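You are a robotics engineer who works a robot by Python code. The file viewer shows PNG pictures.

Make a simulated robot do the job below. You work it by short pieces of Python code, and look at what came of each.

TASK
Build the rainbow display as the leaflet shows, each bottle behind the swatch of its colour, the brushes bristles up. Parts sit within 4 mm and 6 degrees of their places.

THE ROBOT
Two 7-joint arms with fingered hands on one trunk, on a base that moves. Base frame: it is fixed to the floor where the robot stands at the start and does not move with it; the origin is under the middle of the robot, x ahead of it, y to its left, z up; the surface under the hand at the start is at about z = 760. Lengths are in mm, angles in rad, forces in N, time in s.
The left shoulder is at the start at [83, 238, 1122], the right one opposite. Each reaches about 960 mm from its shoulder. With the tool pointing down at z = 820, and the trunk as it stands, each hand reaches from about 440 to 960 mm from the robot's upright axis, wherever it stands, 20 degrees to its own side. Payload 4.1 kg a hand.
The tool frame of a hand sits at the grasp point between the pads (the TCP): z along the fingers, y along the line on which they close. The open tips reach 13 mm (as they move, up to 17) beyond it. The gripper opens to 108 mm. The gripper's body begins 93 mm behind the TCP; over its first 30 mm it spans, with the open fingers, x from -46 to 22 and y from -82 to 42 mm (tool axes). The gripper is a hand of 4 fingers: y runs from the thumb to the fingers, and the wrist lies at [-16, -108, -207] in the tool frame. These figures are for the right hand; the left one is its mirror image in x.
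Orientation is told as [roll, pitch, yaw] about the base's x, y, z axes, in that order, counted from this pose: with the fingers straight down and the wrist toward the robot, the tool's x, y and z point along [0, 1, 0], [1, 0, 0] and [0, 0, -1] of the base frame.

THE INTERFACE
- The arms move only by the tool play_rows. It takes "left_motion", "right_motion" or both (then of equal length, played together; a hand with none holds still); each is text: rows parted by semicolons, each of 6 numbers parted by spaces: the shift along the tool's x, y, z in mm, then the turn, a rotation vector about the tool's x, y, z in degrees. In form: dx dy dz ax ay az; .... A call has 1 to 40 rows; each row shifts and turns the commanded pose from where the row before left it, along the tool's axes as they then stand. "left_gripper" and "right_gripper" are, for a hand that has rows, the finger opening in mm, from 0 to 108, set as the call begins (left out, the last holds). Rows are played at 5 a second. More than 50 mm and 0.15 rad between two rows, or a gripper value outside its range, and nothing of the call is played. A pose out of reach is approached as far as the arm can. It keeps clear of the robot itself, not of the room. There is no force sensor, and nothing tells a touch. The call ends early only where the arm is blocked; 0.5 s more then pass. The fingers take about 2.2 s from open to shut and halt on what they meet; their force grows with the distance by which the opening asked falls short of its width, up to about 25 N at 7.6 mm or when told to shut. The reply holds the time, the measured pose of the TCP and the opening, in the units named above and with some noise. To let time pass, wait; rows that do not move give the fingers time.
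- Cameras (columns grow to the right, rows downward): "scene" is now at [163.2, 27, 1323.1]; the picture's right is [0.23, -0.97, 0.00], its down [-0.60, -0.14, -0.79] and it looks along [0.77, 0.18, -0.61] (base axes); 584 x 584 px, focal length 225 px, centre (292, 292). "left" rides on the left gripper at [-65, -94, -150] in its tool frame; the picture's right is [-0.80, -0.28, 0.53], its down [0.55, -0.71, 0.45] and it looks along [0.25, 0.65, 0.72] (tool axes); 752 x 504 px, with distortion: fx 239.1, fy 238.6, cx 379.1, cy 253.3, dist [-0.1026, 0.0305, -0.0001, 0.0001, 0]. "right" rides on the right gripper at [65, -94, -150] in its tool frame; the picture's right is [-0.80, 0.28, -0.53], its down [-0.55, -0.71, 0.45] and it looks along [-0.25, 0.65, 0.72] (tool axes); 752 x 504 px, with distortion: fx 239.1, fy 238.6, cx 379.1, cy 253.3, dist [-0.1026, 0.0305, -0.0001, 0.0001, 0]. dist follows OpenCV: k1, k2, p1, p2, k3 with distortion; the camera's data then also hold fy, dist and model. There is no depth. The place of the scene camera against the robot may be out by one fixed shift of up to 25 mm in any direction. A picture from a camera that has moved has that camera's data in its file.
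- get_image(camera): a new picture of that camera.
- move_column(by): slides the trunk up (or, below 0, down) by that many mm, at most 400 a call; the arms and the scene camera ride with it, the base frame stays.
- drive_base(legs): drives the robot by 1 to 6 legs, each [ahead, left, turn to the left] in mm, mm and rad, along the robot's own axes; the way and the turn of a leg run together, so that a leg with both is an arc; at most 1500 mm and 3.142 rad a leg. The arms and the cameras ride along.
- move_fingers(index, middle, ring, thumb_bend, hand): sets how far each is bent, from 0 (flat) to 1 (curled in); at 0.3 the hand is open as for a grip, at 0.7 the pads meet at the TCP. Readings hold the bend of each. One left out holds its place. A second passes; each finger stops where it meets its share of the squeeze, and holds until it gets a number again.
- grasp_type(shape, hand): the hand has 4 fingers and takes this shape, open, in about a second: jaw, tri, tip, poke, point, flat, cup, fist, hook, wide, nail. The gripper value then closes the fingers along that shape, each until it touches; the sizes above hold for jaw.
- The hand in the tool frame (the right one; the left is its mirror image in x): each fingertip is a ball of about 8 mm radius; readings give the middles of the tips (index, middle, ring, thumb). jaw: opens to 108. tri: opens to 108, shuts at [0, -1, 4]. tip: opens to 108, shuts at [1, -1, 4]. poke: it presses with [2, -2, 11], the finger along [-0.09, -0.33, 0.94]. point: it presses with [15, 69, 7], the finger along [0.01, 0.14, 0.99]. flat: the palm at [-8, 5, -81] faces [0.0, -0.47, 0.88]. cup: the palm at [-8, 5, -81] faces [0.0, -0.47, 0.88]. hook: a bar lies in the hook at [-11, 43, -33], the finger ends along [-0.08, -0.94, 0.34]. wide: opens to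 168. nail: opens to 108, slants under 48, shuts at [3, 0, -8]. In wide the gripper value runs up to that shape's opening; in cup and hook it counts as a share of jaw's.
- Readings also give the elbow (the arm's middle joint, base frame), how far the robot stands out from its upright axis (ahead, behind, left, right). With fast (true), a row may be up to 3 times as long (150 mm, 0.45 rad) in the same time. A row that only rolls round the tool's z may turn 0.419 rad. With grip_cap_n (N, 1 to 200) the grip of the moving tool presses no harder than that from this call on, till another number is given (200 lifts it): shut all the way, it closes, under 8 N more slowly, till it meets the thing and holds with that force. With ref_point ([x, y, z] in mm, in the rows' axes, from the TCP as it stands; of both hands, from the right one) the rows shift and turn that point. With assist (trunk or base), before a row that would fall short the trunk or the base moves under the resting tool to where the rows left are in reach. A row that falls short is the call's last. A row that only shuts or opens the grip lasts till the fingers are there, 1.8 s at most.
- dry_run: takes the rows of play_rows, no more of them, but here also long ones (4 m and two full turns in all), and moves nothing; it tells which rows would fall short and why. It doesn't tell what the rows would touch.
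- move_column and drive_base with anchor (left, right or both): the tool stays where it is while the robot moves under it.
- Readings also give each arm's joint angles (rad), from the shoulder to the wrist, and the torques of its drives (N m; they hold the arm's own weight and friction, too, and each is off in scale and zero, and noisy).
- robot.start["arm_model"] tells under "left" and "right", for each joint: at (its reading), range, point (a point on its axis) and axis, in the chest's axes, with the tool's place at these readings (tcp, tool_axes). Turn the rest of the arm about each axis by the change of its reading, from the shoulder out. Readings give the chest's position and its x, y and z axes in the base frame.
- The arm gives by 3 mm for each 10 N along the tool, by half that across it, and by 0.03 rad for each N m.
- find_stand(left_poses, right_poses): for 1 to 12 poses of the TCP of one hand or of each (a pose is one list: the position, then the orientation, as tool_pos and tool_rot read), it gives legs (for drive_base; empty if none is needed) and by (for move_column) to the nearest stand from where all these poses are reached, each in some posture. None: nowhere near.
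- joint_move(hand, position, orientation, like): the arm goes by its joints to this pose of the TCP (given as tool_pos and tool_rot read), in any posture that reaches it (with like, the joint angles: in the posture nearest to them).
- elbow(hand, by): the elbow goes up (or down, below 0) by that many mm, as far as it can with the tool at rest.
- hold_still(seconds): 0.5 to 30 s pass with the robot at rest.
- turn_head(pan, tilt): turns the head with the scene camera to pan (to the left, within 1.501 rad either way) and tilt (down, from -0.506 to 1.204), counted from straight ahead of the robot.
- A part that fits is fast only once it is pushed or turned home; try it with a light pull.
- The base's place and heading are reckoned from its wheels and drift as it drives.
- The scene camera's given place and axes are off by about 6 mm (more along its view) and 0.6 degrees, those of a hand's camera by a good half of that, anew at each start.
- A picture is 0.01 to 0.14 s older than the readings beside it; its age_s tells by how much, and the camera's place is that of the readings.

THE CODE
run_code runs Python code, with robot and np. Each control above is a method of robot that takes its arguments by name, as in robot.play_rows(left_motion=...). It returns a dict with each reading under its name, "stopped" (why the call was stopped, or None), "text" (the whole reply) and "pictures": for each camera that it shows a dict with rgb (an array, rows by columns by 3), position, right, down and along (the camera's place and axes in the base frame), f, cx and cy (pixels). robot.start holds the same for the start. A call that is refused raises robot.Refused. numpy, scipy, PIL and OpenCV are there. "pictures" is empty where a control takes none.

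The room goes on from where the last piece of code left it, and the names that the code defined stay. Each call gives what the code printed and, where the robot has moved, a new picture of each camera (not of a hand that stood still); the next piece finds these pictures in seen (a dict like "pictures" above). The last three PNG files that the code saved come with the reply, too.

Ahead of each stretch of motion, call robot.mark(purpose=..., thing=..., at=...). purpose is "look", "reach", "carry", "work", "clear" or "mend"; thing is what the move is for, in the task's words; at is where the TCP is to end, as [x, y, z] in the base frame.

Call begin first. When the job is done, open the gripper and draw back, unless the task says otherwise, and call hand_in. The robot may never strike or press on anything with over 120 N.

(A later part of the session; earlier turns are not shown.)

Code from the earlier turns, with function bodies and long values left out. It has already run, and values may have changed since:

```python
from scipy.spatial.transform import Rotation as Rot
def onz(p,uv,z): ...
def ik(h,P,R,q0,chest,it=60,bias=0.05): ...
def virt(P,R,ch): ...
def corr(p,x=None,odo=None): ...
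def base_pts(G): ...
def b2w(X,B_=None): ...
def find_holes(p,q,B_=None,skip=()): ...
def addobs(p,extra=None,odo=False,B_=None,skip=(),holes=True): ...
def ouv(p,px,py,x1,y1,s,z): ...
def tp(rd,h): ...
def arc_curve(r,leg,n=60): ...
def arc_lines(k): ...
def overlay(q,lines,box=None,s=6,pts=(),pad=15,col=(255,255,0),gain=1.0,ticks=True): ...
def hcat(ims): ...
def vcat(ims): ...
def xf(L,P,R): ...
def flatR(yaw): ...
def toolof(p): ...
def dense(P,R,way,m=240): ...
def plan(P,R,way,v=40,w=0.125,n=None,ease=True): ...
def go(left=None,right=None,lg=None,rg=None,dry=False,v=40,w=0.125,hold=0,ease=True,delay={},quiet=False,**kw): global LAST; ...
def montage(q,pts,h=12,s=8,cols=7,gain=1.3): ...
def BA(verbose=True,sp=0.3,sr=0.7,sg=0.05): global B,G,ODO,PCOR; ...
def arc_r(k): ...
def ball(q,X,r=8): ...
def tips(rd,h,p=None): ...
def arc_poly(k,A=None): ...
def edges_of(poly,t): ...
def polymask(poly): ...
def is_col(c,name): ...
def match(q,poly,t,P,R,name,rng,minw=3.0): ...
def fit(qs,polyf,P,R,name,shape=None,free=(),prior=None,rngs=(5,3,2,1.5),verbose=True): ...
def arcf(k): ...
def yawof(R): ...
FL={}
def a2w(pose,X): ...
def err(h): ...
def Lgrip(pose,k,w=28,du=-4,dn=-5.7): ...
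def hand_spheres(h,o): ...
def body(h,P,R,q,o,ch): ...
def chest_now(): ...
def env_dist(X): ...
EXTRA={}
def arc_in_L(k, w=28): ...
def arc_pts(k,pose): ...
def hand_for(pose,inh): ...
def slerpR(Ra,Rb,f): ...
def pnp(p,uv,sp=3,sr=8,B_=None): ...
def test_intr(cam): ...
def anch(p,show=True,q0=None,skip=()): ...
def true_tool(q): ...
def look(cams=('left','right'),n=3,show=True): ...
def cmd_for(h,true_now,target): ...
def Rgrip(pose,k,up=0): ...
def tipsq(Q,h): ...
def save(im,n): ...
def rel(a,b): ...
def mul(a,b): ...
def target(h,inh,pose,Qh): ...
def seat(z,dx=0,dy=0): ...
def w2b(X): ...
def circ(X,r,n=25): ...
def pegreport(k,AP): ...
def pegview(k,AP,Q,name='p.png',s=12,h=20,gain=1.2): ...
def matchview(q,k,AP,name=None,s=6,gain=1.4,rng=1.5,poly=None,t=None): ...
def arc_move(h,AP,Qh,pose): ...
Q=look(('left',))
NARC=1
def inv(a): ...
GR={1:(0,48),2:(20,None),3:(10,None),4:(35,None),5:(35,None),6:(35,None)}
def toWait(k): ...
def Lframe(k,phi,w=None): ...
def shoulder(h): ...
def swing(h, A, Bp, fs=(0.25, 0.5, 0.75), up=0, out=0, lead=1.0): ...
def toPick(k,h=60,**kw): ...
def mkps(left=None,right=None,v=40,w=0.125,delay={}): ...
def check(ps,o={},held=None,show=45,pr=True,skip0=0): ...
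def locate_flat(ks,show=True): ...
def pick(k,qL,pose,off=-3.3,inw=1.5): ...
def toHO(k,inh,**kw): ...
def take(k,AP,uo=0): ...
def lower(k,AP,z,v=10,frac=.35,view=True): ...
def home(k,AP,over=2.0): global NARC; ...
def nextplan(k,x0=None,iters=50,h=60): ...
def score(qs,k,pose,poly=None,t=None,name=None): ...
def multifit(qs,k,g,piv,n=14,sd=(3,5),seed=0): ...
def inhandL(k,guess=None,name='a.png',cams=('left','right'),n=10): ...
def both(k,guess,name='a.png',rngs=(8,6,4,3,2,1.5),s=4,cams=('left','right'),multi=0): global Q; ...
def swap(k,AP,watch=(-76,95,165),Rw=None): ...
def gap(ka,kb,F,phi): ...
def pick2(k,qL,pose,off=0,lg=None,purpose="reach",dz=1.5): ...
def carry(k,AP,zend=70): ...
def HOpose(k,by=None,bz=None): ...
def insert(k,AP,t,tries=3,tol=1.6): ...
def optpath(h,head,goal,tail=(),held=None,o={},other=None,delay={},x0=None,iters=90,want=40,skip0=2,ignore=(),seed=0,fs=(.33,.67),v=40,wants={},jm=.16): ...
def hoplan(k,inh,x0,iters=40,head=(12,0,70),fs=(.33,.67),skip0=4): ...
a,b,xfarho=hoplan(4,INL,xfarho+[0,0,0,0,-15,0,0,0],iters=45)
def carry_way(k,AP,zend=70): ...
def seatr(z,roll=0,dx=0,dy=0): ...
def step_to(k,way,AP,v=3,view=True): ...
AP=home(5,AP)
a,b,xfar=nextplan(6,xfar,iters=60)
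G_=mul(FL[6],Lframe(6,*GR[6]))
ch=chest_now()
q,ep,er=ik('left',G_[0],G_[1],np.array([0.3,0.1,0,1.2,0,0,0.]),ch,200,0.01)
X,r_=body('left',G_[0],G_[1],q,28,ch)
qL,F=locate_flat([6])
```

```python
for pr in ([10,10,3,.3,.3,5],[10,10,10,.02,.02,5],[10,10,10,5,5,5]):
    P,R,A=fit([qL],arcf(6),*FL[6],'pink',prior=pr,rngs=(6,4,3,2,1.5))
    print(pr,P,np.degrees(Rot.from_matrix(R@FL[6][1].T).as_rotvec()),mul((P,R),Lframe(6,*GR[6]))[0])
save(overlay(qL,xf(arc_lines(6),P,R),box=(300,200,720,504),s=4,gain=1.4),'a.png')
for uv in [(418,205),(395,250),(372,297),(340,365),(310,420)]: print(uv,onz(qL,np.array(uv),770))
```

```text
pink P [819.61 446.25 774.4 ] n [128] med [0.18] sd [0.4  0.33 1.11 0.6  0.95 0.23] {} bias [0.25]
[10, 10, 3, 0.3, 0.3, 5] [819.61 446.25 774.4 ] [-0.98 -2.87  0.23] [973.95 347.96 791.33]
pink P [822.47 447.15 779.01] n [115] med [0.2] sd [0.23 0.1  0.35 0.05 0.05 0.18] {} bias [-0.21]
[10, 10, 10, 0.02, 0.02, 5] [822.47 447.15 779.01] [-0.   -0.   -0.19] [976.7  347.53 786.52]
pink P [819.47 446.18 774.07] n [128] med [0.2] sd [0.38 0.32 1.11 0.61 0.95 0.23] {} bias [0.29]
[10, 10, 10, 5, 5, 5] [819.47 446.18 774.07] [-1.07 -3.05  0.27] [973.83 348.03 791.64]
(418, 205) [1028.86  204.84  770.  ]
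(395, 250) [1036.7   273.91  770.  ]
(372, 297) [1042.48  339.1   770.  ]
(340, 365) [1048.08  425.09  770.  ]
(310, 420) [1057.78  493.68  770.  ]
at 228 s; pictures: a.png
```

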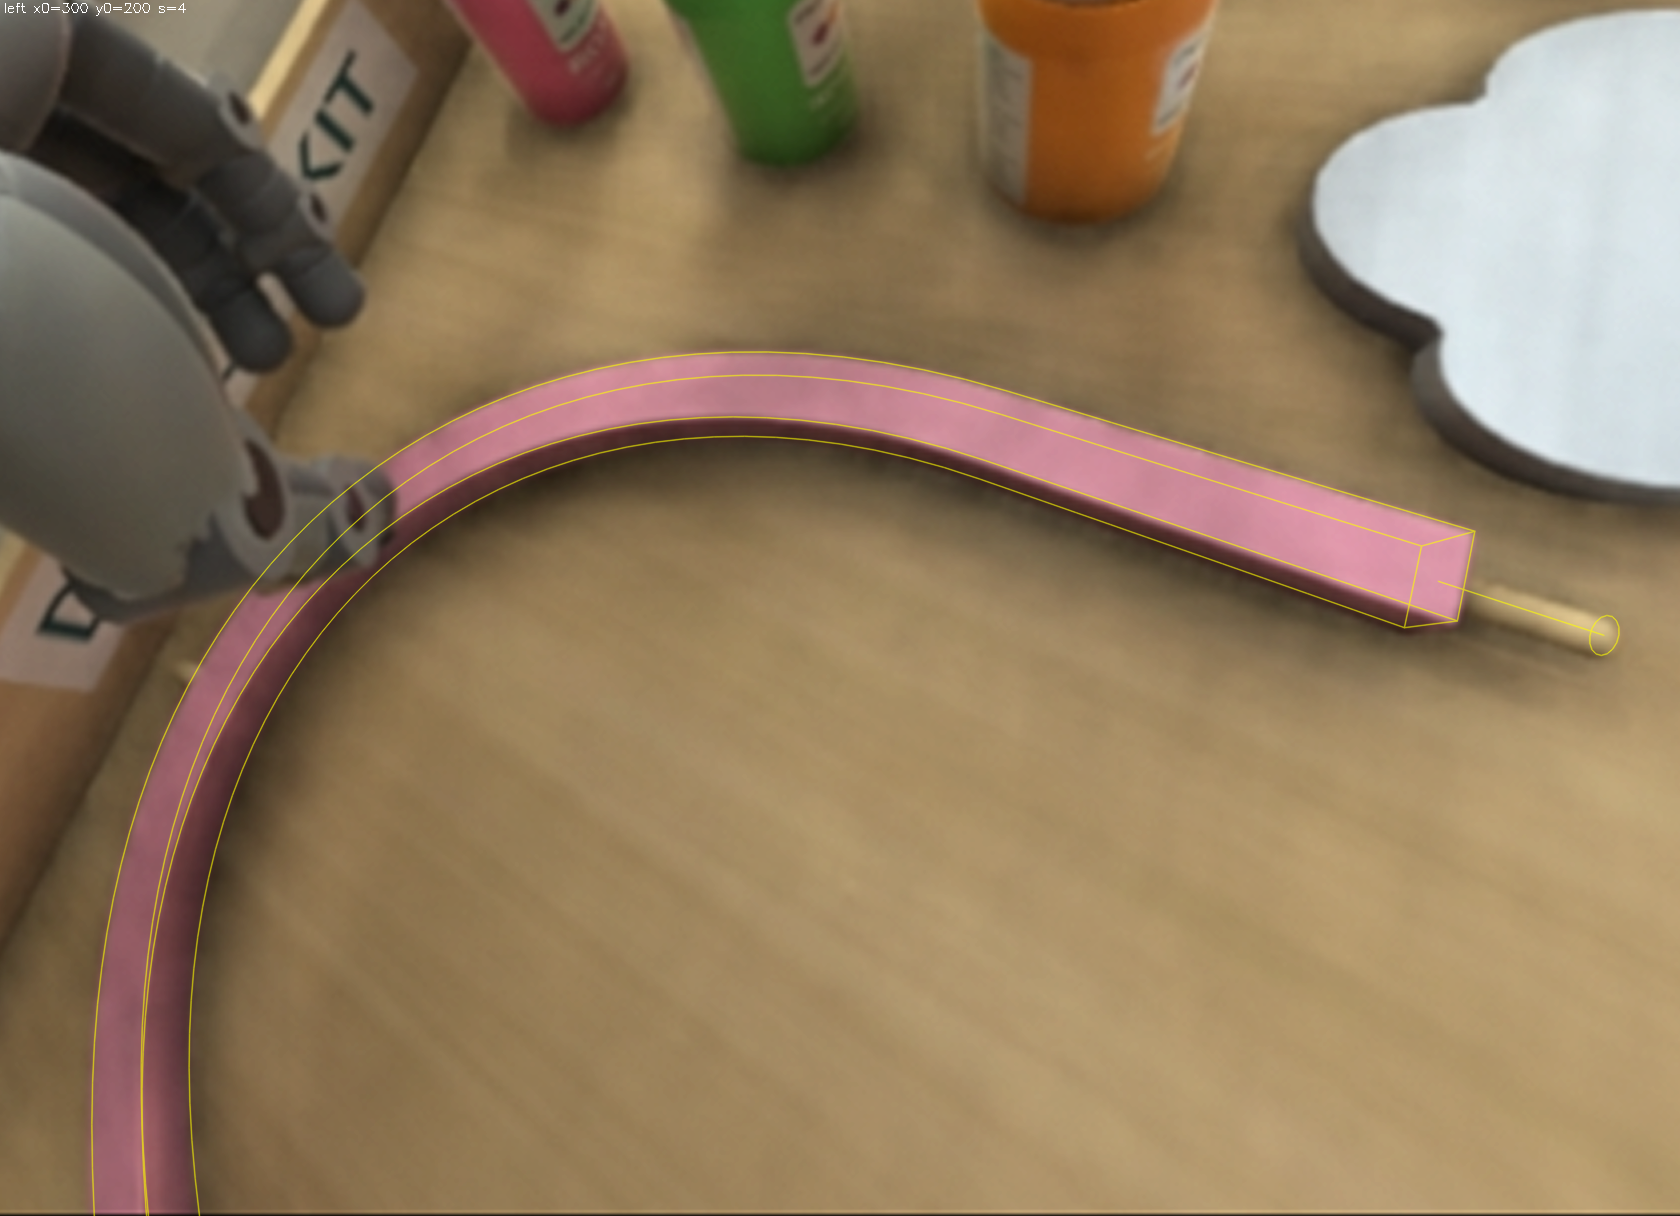

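```python
P,R,A=fit([qL],arcf(6),*FL[6],'pink',prior=[10,10,10,.02,.02,5],rngs=(6,4,3,2,1.5)); F6=(P,flatR(yawof(R)))
pb=onz(qL,np.array([449,155]),770); print(pb,w2b(pb))
for z in (800,810,820,830,840): print(z,onz(qL,np.array([432,114]),z),w2b(onz(qL,np.array([432,114]),z)))
print(w2b(np.array([1042.5,339,770])),w2b(np.array([1057.8,493.7,770])),EXTRA)
EXTRA['rail']=((343,255,-20),(352,700,40))
G_=mul(F6,Lframe(6,*GR[6]))
X,r_=body('left',G_[0],G_[1],q,28,ch); print({k:round((d-r_).min()) for k,d in env_dist(X).items()})
print(hand_spheres('left',28).round(0))
```

```text
pink P [822.47 447.15 779.01] n [115] med [0.2] sd [0.23 0.1  0.35 0.05 0.05 0.18] {} bias [-0.21]
[1009.91  118.59  770.  ] [338.17 236.52 -19.2 ]
800 [1043.32   59.2   800.  ] [378.24 181.41  10.8 ]
810 [1033.93   74.98  810.  ] [367.08 195.99  20.8 ]
820 [1024.53   90.75  820.  ] [355.92 210.57  30.8 ]
830 [1015.13  106.52  830.  ] [344.76 225.15  40.8 ]
840 [1005.74  122.3   840.  ] [333.6  239.73  50.8 ]
[345.   459.23 -19.2 ] [342.27 614.66 -19.2 ] {}
{'purple': 75, 'blue': 173, 'orange': 104, 'green': 84, 'pink': 62, 'teal': 150, 'red': 177, 'yellow': 176, 'table': 5, 'base': 322, 'blackbox': 678, 'leaflet': 209, 'rainbow': 361, 'rail': 7}
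[[  -9.   21.    3.    7.]
 [  -9.   30.  -15.    9.]
 [  -9.   37.  -40.   11.]
 [  -9.   30.  -65.   11.]
 [  -9.   22.  -88.   14.]
 [  10.   21.    3.    7.]
 [  10.   30.  -15.    9.]
 [  10.   37.  -40.   11.]
 [  10.   30.  -65.   11.]
 [  10.   22.  -88.   14.]
 [  28.   21.    3.    7.]
 [  28.   30.  -15.    9.]
 [  28.   37.  -40.   11.]
 [  28.   30.  -65.   11.]
 [  28.   22.  -88.   14.]
 [  -0.  -21.    3.    7.]
 [  -0.  -32.  -14.   10.]
 [  -0.  -38.  -38.   13.]
 [  -0.  -46.  -65.   18.]
 [  -0.  -48.  -92.   21.]
 [  13.    0. -112.   36.]
 [  14.  -45. -135.   40.]
 [  16.  -75. -165.   45.]
 [  16. -108. -207.   55.]
 [ -65.  -94. -150.   24.]
 [ -35.  -95. -165.   15.]]
at 228 s; pictures: none, as the robot has not moved
```

```python
EXTRA['rail']=((343,236,-20),(353,700,47))
d=env_dist(X)['rail']-r_; print(d.round(0)[:15])
if np.delete(d[:26],[10,11,12]).min()>5:
    ok=pick2(6,qL,F6,off=0,dz=1); print(ok)
    if ok: INL=inhandL(6)
```

```text
[46. 37. 30. 38. 51. 35. 26. 18. 27. 42. 24. 14.  7. 17. 35.]
left t 230.4 pos [979.7 346.6 786.7] err [ 0.78 -1.57  2.07] rot err [-0.08 -0.17  0.26] w 27.8 elbow [569.0, 499.1, 991.3] q [ 1.    0.65 -0.63  1.01  1.23 -1.07 -0.37]
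[[-9.3, 21.1, 4.6], [9.1, 20.7, 3.8], [27.1, -8.2, -60.1], [0.5, -21.6, 2.5]] [27.43, 10.71, 7.56, 5.47, -0.5, 0.81, -0.03]
TCP n -7.6875242740987915
left t 231.7 pos [979.8 346.6 787. ] err [ 0.88 -1.57  2.37] rot err [-0.08 -0.17  0.37] w 10.5 elbow [569.0, 499.1, 991.3] q [ 1.    0.65 -0.63  1.01  1.23 -1.07 -0.37]
[[-9.1, 11.4, 4.6], [9.4, 9.8, 4.9], [27.0, -6.5, -59.9], [-0.2, -16.4, 2.4]] [27.02, 10.75, 6.99, 5.04, -0.5, 0.81, 0.0]
left t 233.2 pos [981.6 344.2 842.8] err [-1.32  0.03  3.17] rot err [-0.16 -0.25  0.37] w 7.5 elbow [577.0, 503.3, 1013.9] q [ 1.05  0.68 -0.61  1.06  1.23 -1.15 -0.32]
[[-9.1, 10.2, 4.5], [10.5, 9.4, 3.8], [26.7, -4.3, -70.5], [0.5, -14.2, 3.4]] [27.14, 10.96, 8.04, 5.38, -0.67, 0.73, -0.07]
True
score 92
pink P [827.41 445.5  824.24] n [112] med [0.09] sd [0.39 0.36 0.95 0.39 0.67 0.3 ] {} bias [-0.19]
TCP in arc [ 80.84  -8.36 167.33] radial 1.9700878466204017 turn [-3.36 -1.15  1.  ]
at 233 s; pictures: scene, left, a.png
```

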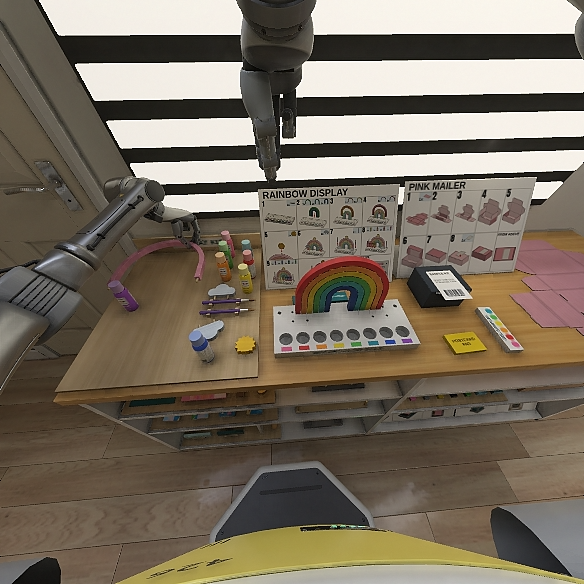

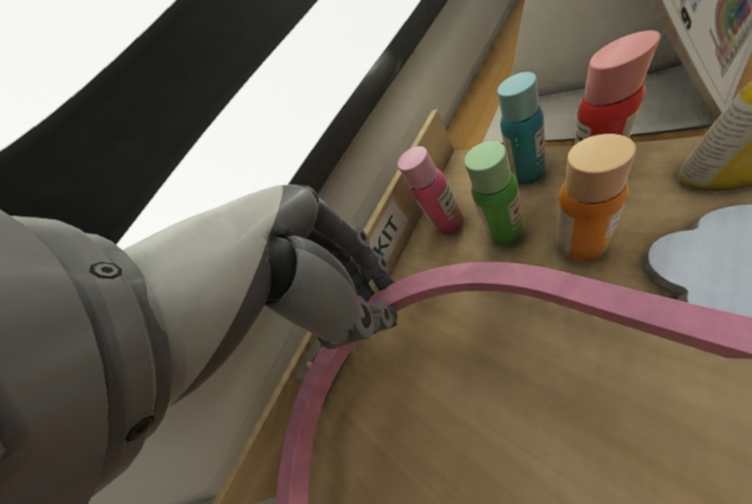

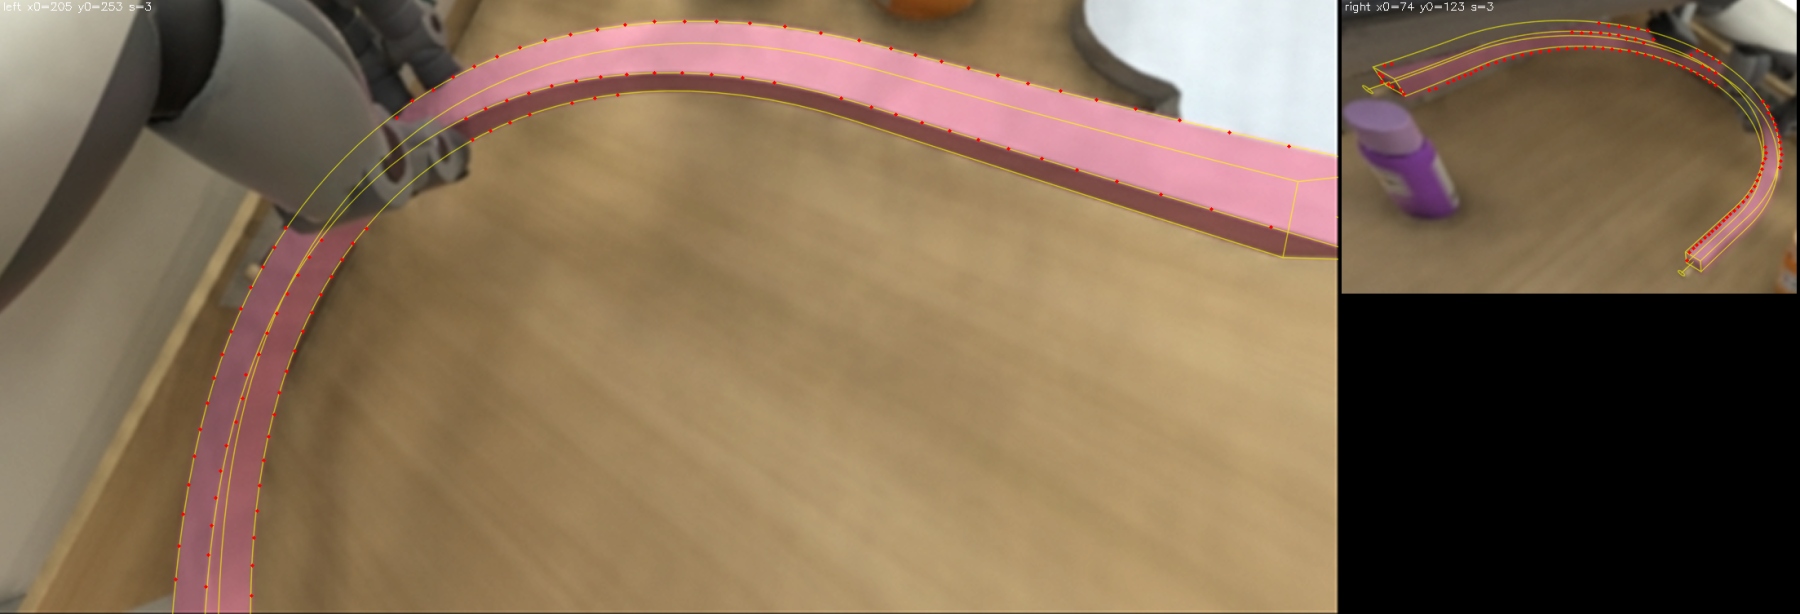

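```python
a,b,xfarho=hoplan(6,INL,xfarho,iters=80,head=(-12,0,80))
ps=mkps(**a)
for i,(P,R) in enumerate(ps['left']):
    Y=arc_pts(6,INL)@R.T+P; D=env_dist(Y); kk=min(D,key=lambda k:D[k].min())
    print(i,w2b(P).round(0),kk,round(D[kk].min()),w2b(Y[D[kk].argmin()]).round(0))
```

```text
x [57.0, -3.0, 13.0, -25.0, -78.0, 26.0, -21.0, 54.0] cost 65.1
22 clear: {'left-table': (43, 21, 32), 'held-purple': (43, 4, 163), 'held-rainbow': (20, 21, 250), 'held-hand': (39, 21, 15)} {'left': (0.18, 'j', 4, 'row', 13)} {'left': [0.5, 0.04, -1.0, 2.17, -1.1, -0.96, 0.25]}
22 rows: every row is in reach
22 clear: {'left-table': (43, 21, 32), 'left-rail': (28, 0, 10), 'held-purple': (43, 4, 163), 'held-rainbow': (20, 21, 250), 'held-rail': (24, 0, 287), 'held-hand': (39, 21, 15)} {'left': (0.18, 'j', 4, 'row', 13)} {'left': [0.5, 0.04, -1.0, 2.17, -1.1, -0.96, 0.25]}
0 [285. 457.  66.] rail 24 [319. 540.  45.]
1 [281. 457.  96.] rail 40 [316. 547.  76.]
2 [272. 456. 134.] orange 54 [173. 399. 117.]
3 [263. 431. 161.] purple 48 [102. 637. 119.]
4 [253. 398. 179.] purple 43 [ 95. 605. 126.]
5 [241. 365. 194.] purple 44 [ 88. 585. 126.]
6 [223. 335. 205.] purple 51 [ 78. 555. 121.]
7 [199. 319. 210.] yellow 49 [ 78. 276. 129.]
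8 [175. 308. 212.] yellow 47 [ 73. 265. 124.]
9 [150. 299. 214.] yellow 49 [ 68. 255. 122.]
10 [124. 290. 216.] yellow 56 [ 58. 246. 118.]
11 [ 98. 282. 217.] yellow 66 [ 51. 238. 122.]
12 [ 72. 273. 219.] base 64 [ -5. 220.  54.]
13 [ 45. 264. 221.] base 54 [-11. 210.  48.]
14 [ 18. 253. 223.] base 47 [-17. 199.  45.]
15 [-11. 236. 228.] base 46 [-23. 185.  46.]
16 [-31. 206. 239.] rainbow 31 [-24. 148.  71.]
17 [-41. 173. 257.] rainbow 21 [-29. 116. 106.]
18 [-46. 141. 277.] rainbow 22 [-30.  83. 149.]
19 [-47. 113. 295.] rainbow 22 [-30.  55. 166.]
20 [-46.  94. 306.] rainbow 21 [-29.  37. 178.]
21 [-45.  85. 312.] rainbow 20 [-28.  27. 167.]
at 233 s; pictures: scene
```

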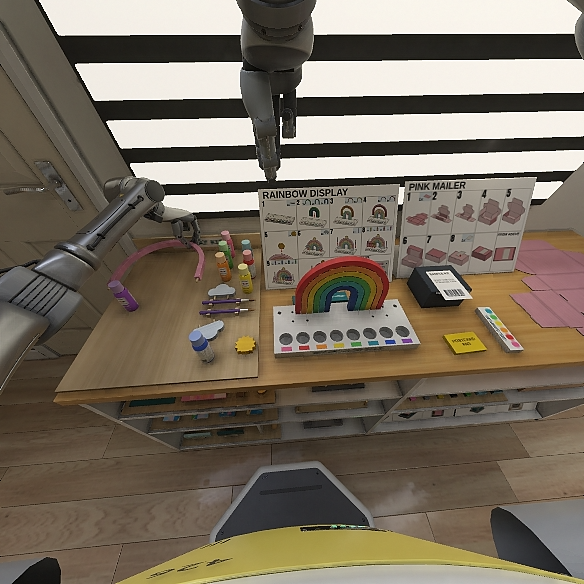

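```python
robot.mark(purpose="carry",thing="pink arc",at=a['left'][-1][0].tolist())
r=go(**a)
AP=both(6,lambda Q: mul(true_tool(Q['left']),INL),multi=8,s=3)
```

```text
left t 238.9 pos [ 611.    10.2 1101.9] err [-0.4  -2.26  0.37] rot err [ 0.08 -0.18  0.28] w 6.7 elbow [420.7, 330.9, 791.8] q [ 0.53  0.05 -1.03  2.17 -1.11 -1.    0.28]
left only 0 holes
right 12 holes rms 0.06 shift [-0.17 -0.25 -0.66] [-0.37  0.45  0.88]
score 180
pink P [623.59  86.12 932.07] n [117, 133] med [0.26, 0.21] sd [0.19 0.12 0.11 0.2  0.11 0.12] {} bias [-0.18 -0.25]
   at [-41.79 159.52 142.87] tilt [-1.27  1.01  2.85]
at 239 s; pictures: scene, left, a.png
```

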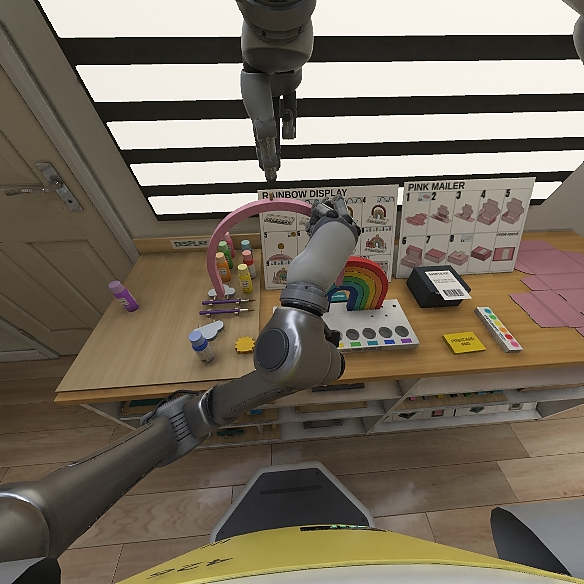

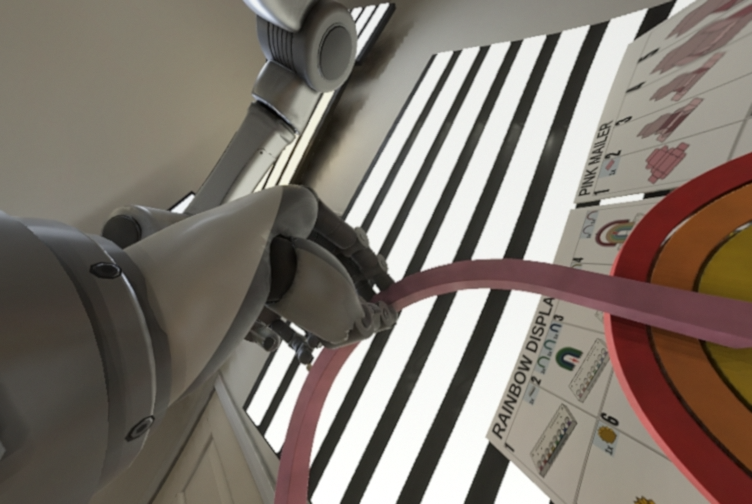

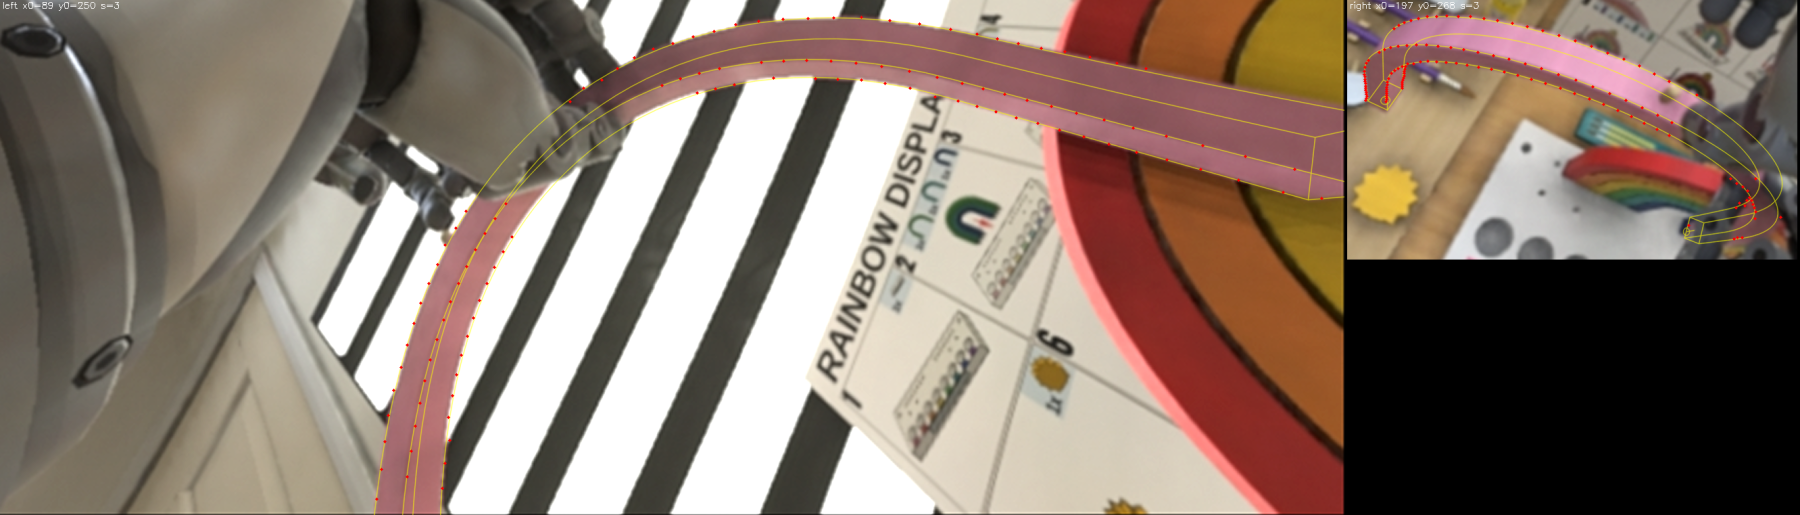

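```python
AP,t=take(6,AP)
if np.abs(t[[0,1,3],2]).max()<3.5:
    AP=swap(6,AP,watch=(-88,88,180))
```

```text
6 clear: {'hands': (36, 5, 1010)} {'right': (0.28, 'j', 6, 'row', 0)} {'right': [1.91, 0.8, -1.17, 1.84, -1.7, 1.64, -1.75]}
right t 241.4 pos [ 627.5   93.7 1129.8] err [-0.96  0.75  0.32] rot err [ 0.06  0.13 -0.27] w 33.4 elbow [500.7, -237.4, 1303.1] q [ 1.88  0.78 -1.1   1.85 -1.72  1.7  -1.74]
left only 0 holes
right 12 holes rms 0.06 shift [ 0.12  0.35 -0.15] [ 0.45 -0.26  1.42]
pink P [623.35  86.31 931.96] n [118, 123] med [0.32, 0.14] sd [0.16 0.08 0.11 0.14 0.1  0.13] {} bias [-0.12 -0.25]
   at [-42.05 159.68 142.76] tilt [-1.36  0.93  2.93]
tips about the top [[-10.8, 23.8, 0.9], [7.0, 22.6, 0.2], [24.5, -8.0, 64.6], [-0.6, -24.9, 1.6]]
right t 242.7 pos [ 627.6   93.5 1129.8] err [-0.86  0.55  0.32] rot err [ 0.06  0.13 -0.27] w 16.4 elbow [500.8, -240.0, 1304.0] q [ 1.88  0.78 -1.1   1.85 -1.72  1.7  -1.74]
[[9.8, 13.4, 3.7], [-9.9, 12.3, 3.2], [-27.4, -7.4, -60.7], [0.4, -17.1, 3.7]]
11 clear: {'left-table': (24, 10, 32), 'held-rainbow': (18, 10, 252), 'held-hand': (25, 2, 0)} {'left': (0.17, 'j', 4, 'row', 8)} {'left': [0.6, 0.35, -1.36, 2.34, -0.72, -1.22, -0.42]}
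left t 247.1 pos [569.5  19.  969.5] err [ 0.1  -1.44  0.3 ] rot err [ 0.08 -0.31  0.05] w 29.0 elbow [462.6, 426.7, 825.4] q [ 0.61  0.34 -1.37  2.34 -0.73 -1.25 -0.42]
left 18 holes rms 0.11 shift [-0.41  0.07 -0.9 ] [-3.21 -1.87  2.16]
right 10 holes rms 0.05 shift [ 0.16  0.35 -0.02] [ 0.31 -0.1   2.01]
pink P [617.52  86.57 933.36] n [75, 196] med [0.41, 0.25] sd [0.13 0.16 0.13 0.29 0.09 0.09] {} bias [-0.03 -0.31]
   at [-47.87 159.26 144.16] tilt [-1.31  2.04 -1.44]
tips about the top [[-11.9, 14.0, -0.8], [7.6, 14.3, -0.4], [23.6, -1.2, 74.3], [-2.7, -12.1, -0.1]]
at 247 s; pictures: scene, right, left, a.png
```

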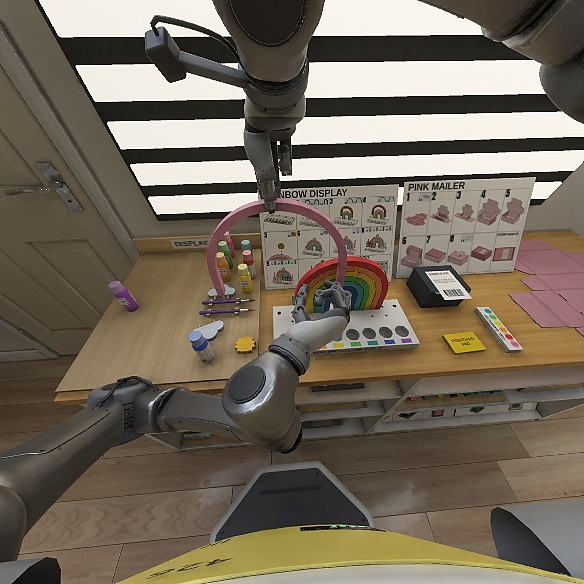

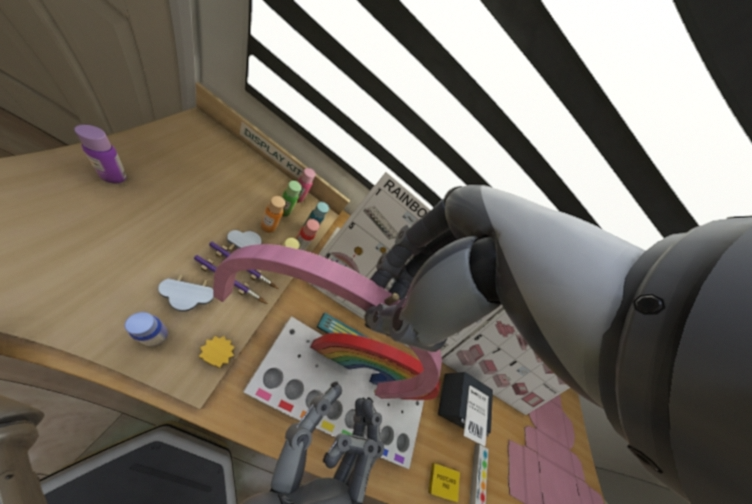

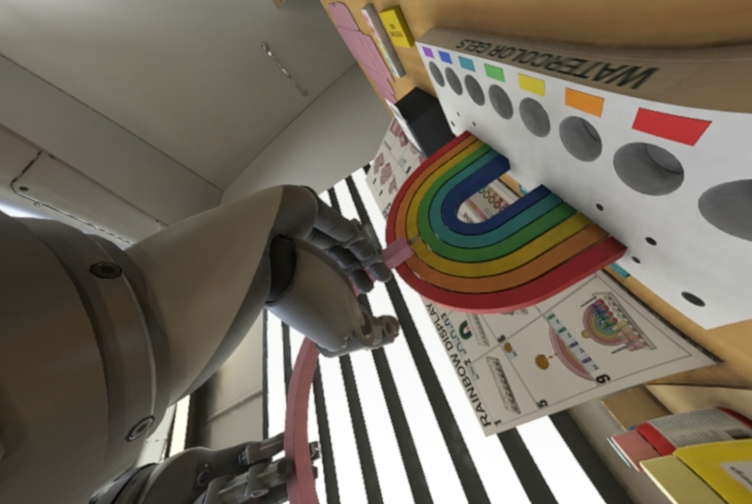

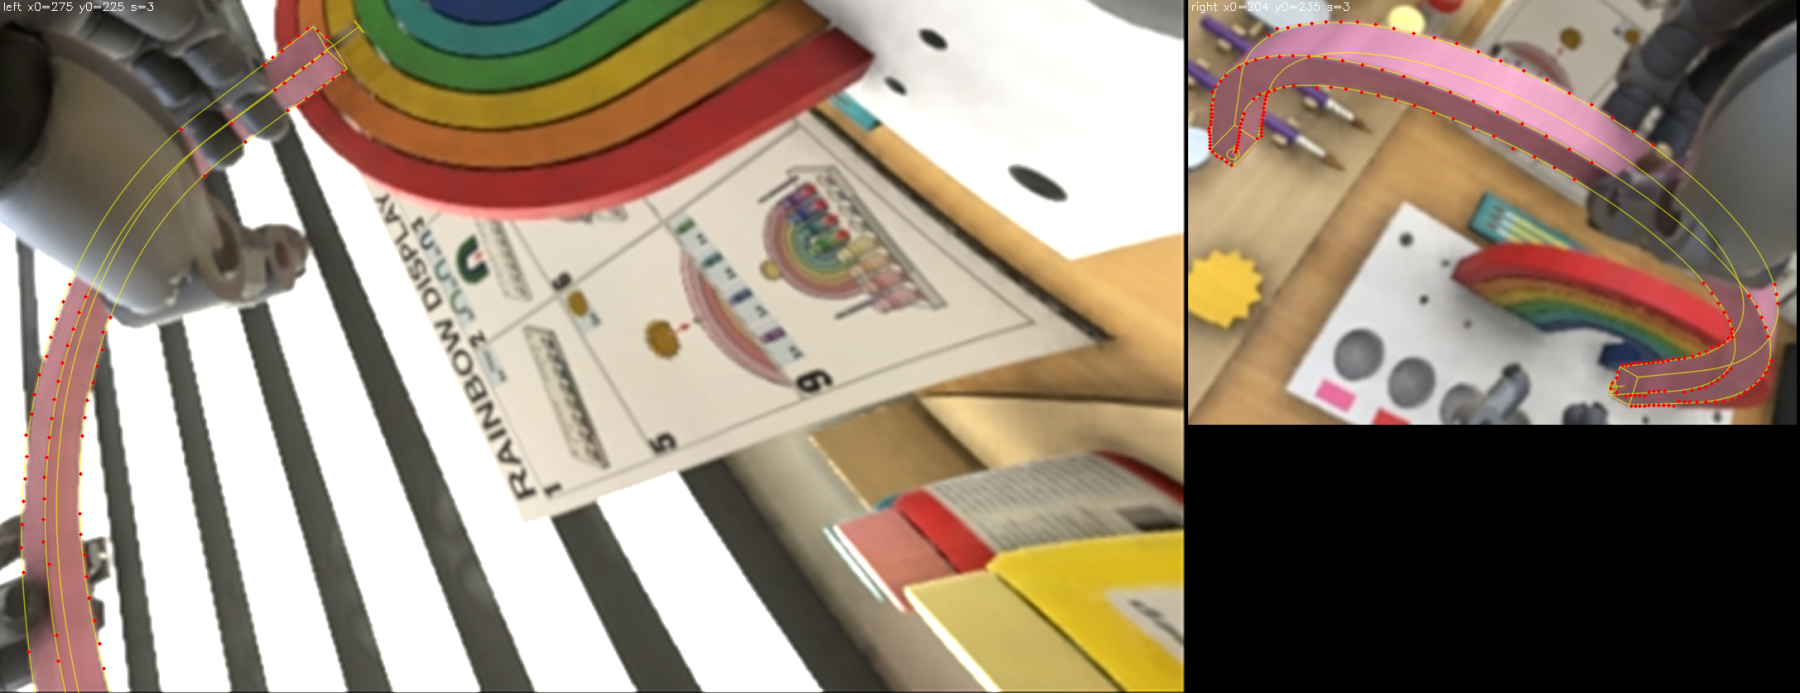

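```python
way=carry_way(6,AP,82); inh=rel(true_tool(Q['right']),AP)
b,_=check(mkps(right=way,v=22),{'right':16},('right',arc_pts(6,inh)))
dd=[round(env_dist(arc_pts(6,inh)@R.T+P)['rainbow'].min(),1) for P,R in mkps(right=way,v=22)['right']]; print(dd)
if b['held-hand'][0]>15 and min(dd[:-4])>9:
    AP=carry(6,AP,82)
```

```text
13 clear: {'held-rainbow': (3, 12, 81), 'held-hand': (42, 0, 0)} {'right': (0.33, 'j', 6, 'row', 0)} {'right': [1.65, 1.23, -1.16, 2.02, -1.79, 1.4, -2.01]}
[29.5, 26.5, 22.9, 19.8, 17.1, 14.7, 12.3, 16.3, 17.0, 12.2, 7.2, 4.1, 2.9]
13 clear: {'held-rainbow': (3, 12, 81), 'held-hand': (42, 0, 0)} {'right': (0.33, 'j', 6, 'row', 0)} {'right': [1.65, 1.23, -1.16, 2.02, -1.79, 1.4, -2.01]}
right t 250.2 pos [ 647.9  -73.3 1067.4] err [-2.1   0.97 -0.22] rot err [ 0.13 -0.05 -0.22] w 12.2 elbow [408.0, -389.8, 1239.1] q [ 1.57  1.22 -1.05  2.04 -1.81  1.47 -2.01]
left 17 holes rms 0.11 shift [-1.1  -0.25  0.22] [-3.59 -0.95  3.2 ]
right 15 holes rms 0.05 shift [0.43 0.29 1.01] [1.29 0.55 2.1 ]
pink P [647.88 -77.03 870.44] n [136, 183] med [0.23, 0.21] sd [0.11 0.08 0.16 0.13 0.11 0.06] {} bias [-0.06 -0.1 ]
   at [ 1.24  0.27 81.24] tilt [-0.34 -0.61  1.38]
peg tips vs holes (ahead,left,up): L [-1.76  0.15 66.14] R [ 4.56  0.23 67.73] tilt deg [-0.34 -0.61  1.38]
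at 250 s; pictures: scene, right, a.png
```

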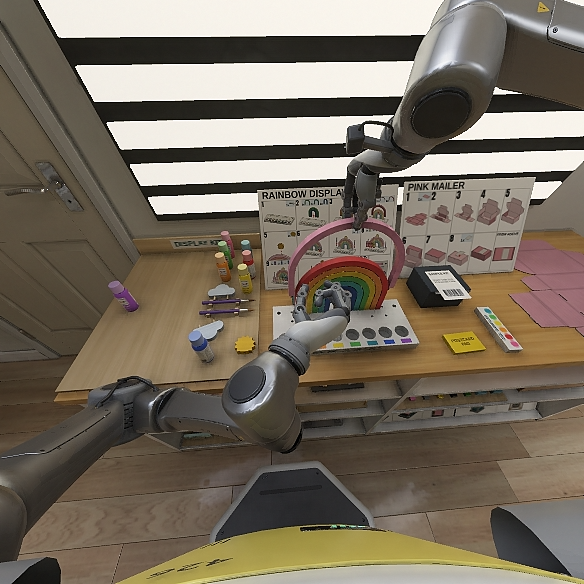

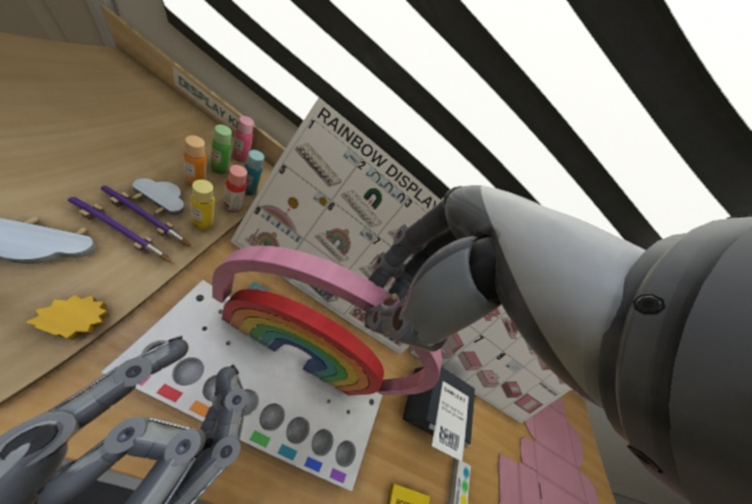

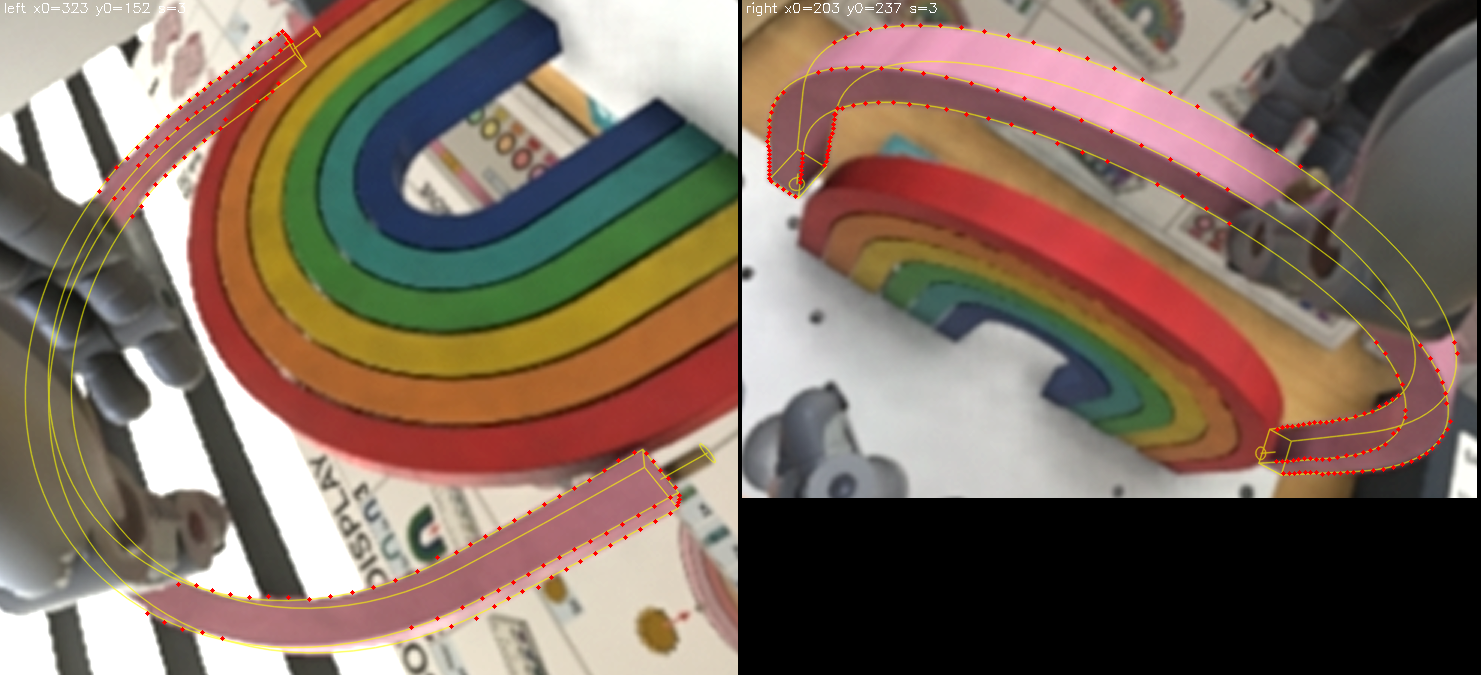

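```python
way=[arc_move('right',AP,Q['right'],seatr(58,-.1)),arc_move('right',AP,Q['right'],seatr(18.2,-.4,0,-.5))]
AP,t=step_to(6,way,AP,v=10)
```

```text
right t 252.5 pos [ 650.2  -74.8 1004.8] err [-0.65  0.06  0.23] rot err [ 0.32 -0.1   0.13] w 12.9 elbow [412.9, -391.0, 1211.2] q [ 1.49  1.2  -1.12  2.09 -1.92  1.41 -1.93]
[21.76, 6.08, 11.17, -0.62, 0.0, -0.4, 0.14] [[8.1, 11.9, 3.7], [-8.7, 12.2, 3.1], [-26.9, -3.4, -71.3], [-0.1, -15.9, 3.1]]
left 17 holes rms 0.11 shift [-1.06 -0.34  0.12] [-3.58 -1.19  3.26]
right 15 holes rms 0.06 shift [ 0.56  0.86 -0.88] [1.71 0.49 0.92]
pink P [648.34 -76.26 806.97] n [162, 159] med [0.27, 0.18] sd [0.16 0.09 0.12 0.14 0.1  0.07] {} bias [-0.25 -0.25]
   at [ 1.61  1.1  17.77] tilt [ 0.25 -0.26  2.39]
peg tips vs holes (ahead,left,up): L [-3.8   1.05  4.04] R [7.14 1.28 2.91] tilt deg [ 0.25 -0.26  2.39]
at 252 s; pictures: scene, right, p.png
```

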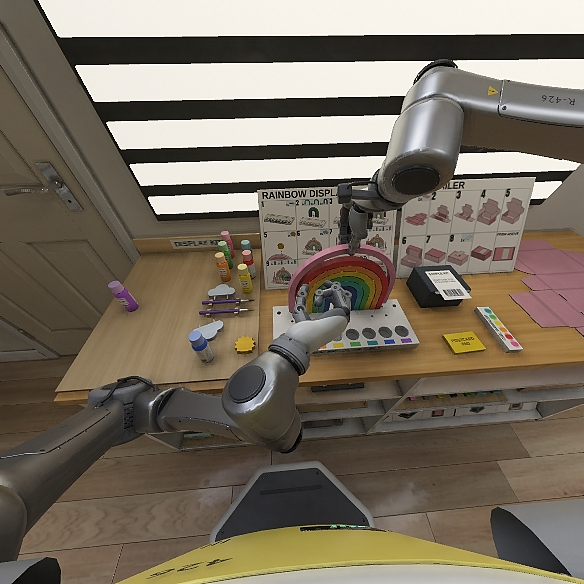

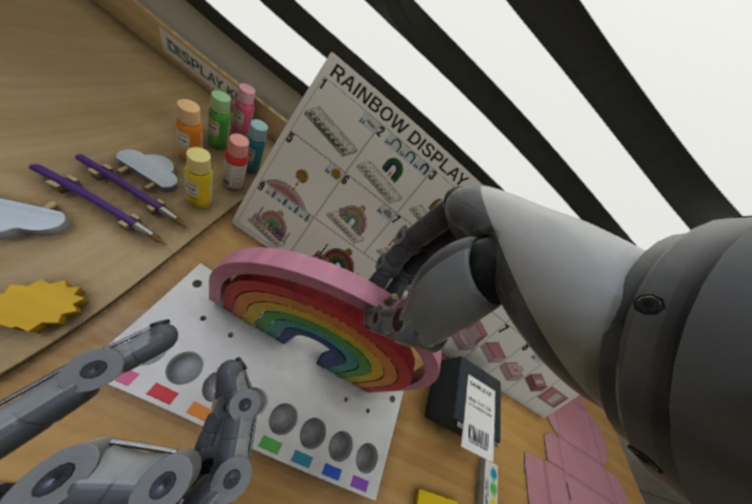

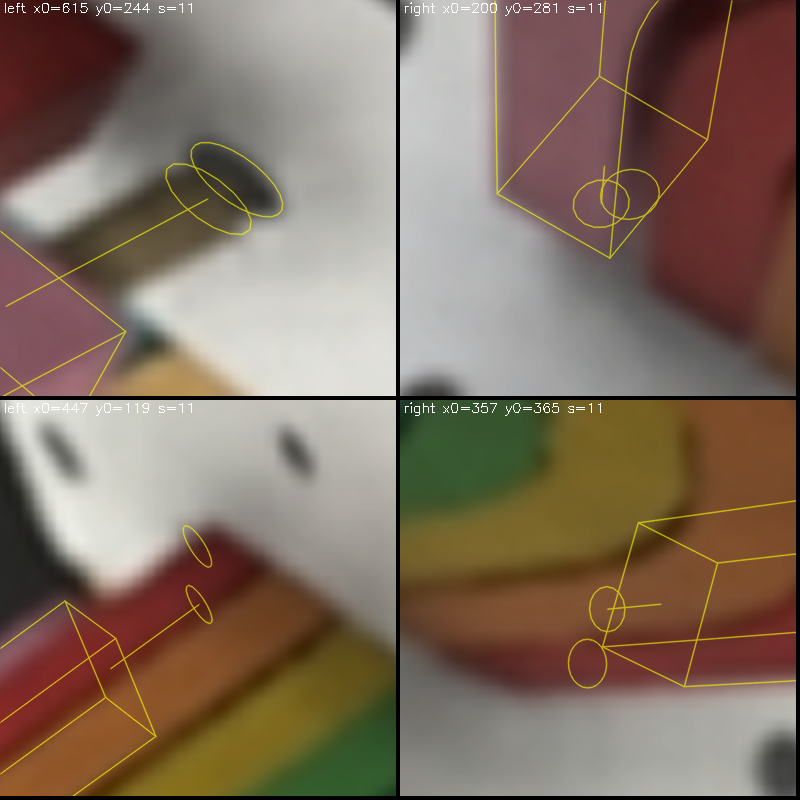

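```python
robot.mark(purpose="work",thing="pink arc",at=Rgrip(seat(0),6)[0].tolist())
way=[arc_move('right',AP,Q['right'],seatr(17.3,-.3,.2,.3)),arc_move('right',AP,Q['right'],seatr(16.4,-.45,.2,.3))]
AP,t=step_to(6,way,AP,v=2)
```

```text
right t 253.6 pos [ 651.2  -74.5 1003.6] err [ 0.61 -1.33  0.43] rot err [ 0.25 -0.27  0.17] w 13.0 elbow [420.9, -384.6, 1217.0] q [ 1.51  1.18 -1.13  2.09 -1.93  1.45 -1.88]
[21.73, 5.52, 10.43, -0.36, -0.07, -0.45, 0.12] [[8.1, 11.9, 3.7], [-8.7, 12.2, 3.1], [-26.9, -3.4, -71.3], [-0.1, -15.9, 3.1]]
left 17 holes rms 0.11 shift [-1.13 -0.26  0.16] [-3.64 -1.06  3.28]
right 13 holes rms 0.06 shift [ 0.9  -0.52 -1.12] [1.06 0.61 2.57]
pink P [647.23 -77.85 806.78] n [176, 172] med [0.24, 0.22] sd [0.14 0.09 0.11 0.11 0.1  0.07] {} bias [-0.1  -0.26]
   at [ 0.69 -0.62 17.58] tilt [-0.64  0.05 -0.71]
peg tips vs holes (ahead,left,up): L [ 2.3  -0.79  1.82] R [-0.94 -0.76  4.75] tilt deg [-0.64  0.05 -0.71]
at 254 s; pictures: scene, p.png
```

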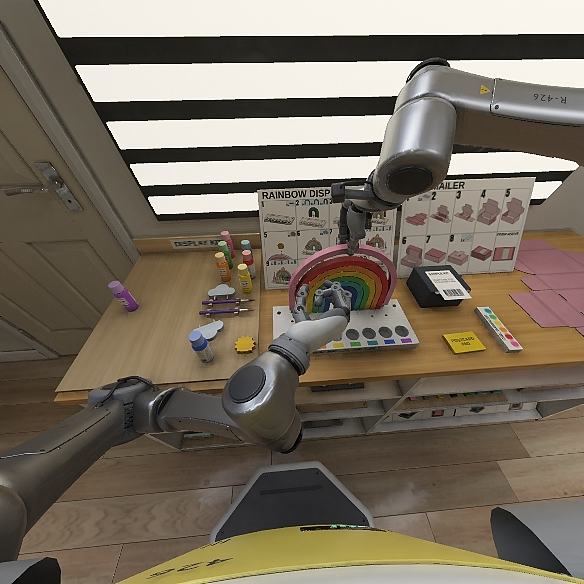

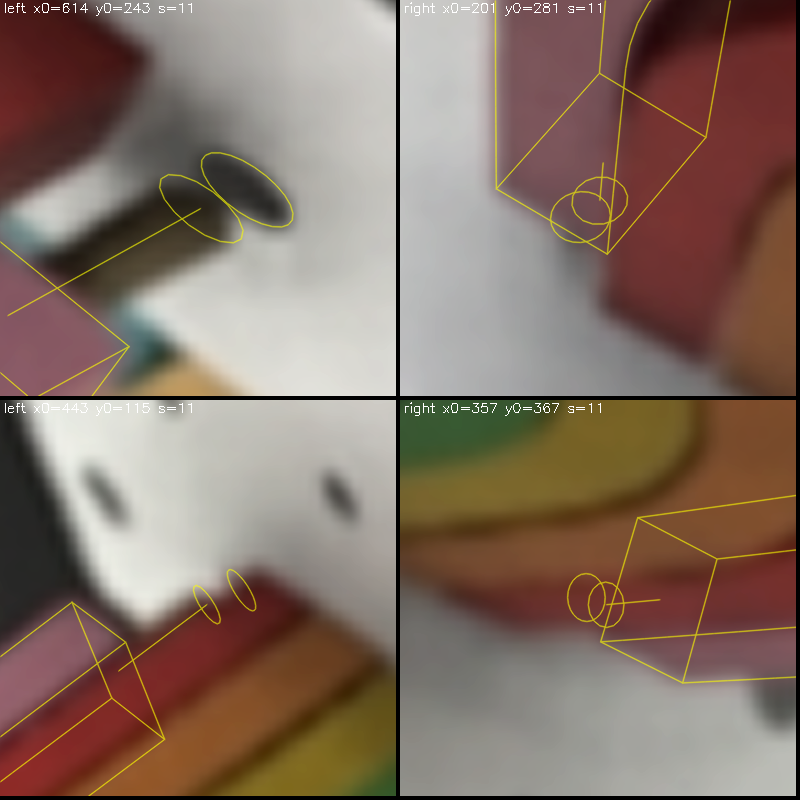

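```python
way=[arc_move('right',AP,Q['right'],seatr(17.0,-.64,.5,-.6)),arc_move('right',AP,Q['right'],seatr(13.9,-.64,.5,-.6))]
AP,t=step_to(6,way,AP,v=2)
```

```text
right t 254.9 pos [ 649.5  -72.4 1000.5] err [-0.71  0.52  1.02] rot err [ 0.04 -0.08 -0.31] w 12.9 elbow [419.5, -384.4, 1216.1] q [ 1.51  1.17 -1.13  2.09 -1.93  1.45 -1.88]
[21.55, 5.36, 10.63, -0.27, -0.12, -0.48, 0.04] [[9.2, 11.8, 4.5], [-8.7, 12.2, 3.1], [-26.9, -3.4, -71.3], [-0.1, -15.9, 3.1]]
left 17 holes rms 0.12 shift [-1.12 -0.22  0.09] [-3.67 -1.23  3.23]
right 13 holes rms 0.06 shift [ 0.   -0.47  0.17] [0.18 1.71 2.17]
pink P [643.8  -75.   804.13] n [187, 178] med [0.24, 0.19] sd [0.13 0.08 0.11 0.11 0.09 0.07] {} bias [-0.26 -0.25]
   at [-3.05  1.82 14.93] tilt [-0.17  0.99 -0.24]
peg tips vs holes (ahead,left,up): L [-2.74  1.77  0.25] R [-3.84  1.78  1.02] tilt deg [-0.17  0.99 -0.24]
at 255 s; pictures: scene, p.png
```

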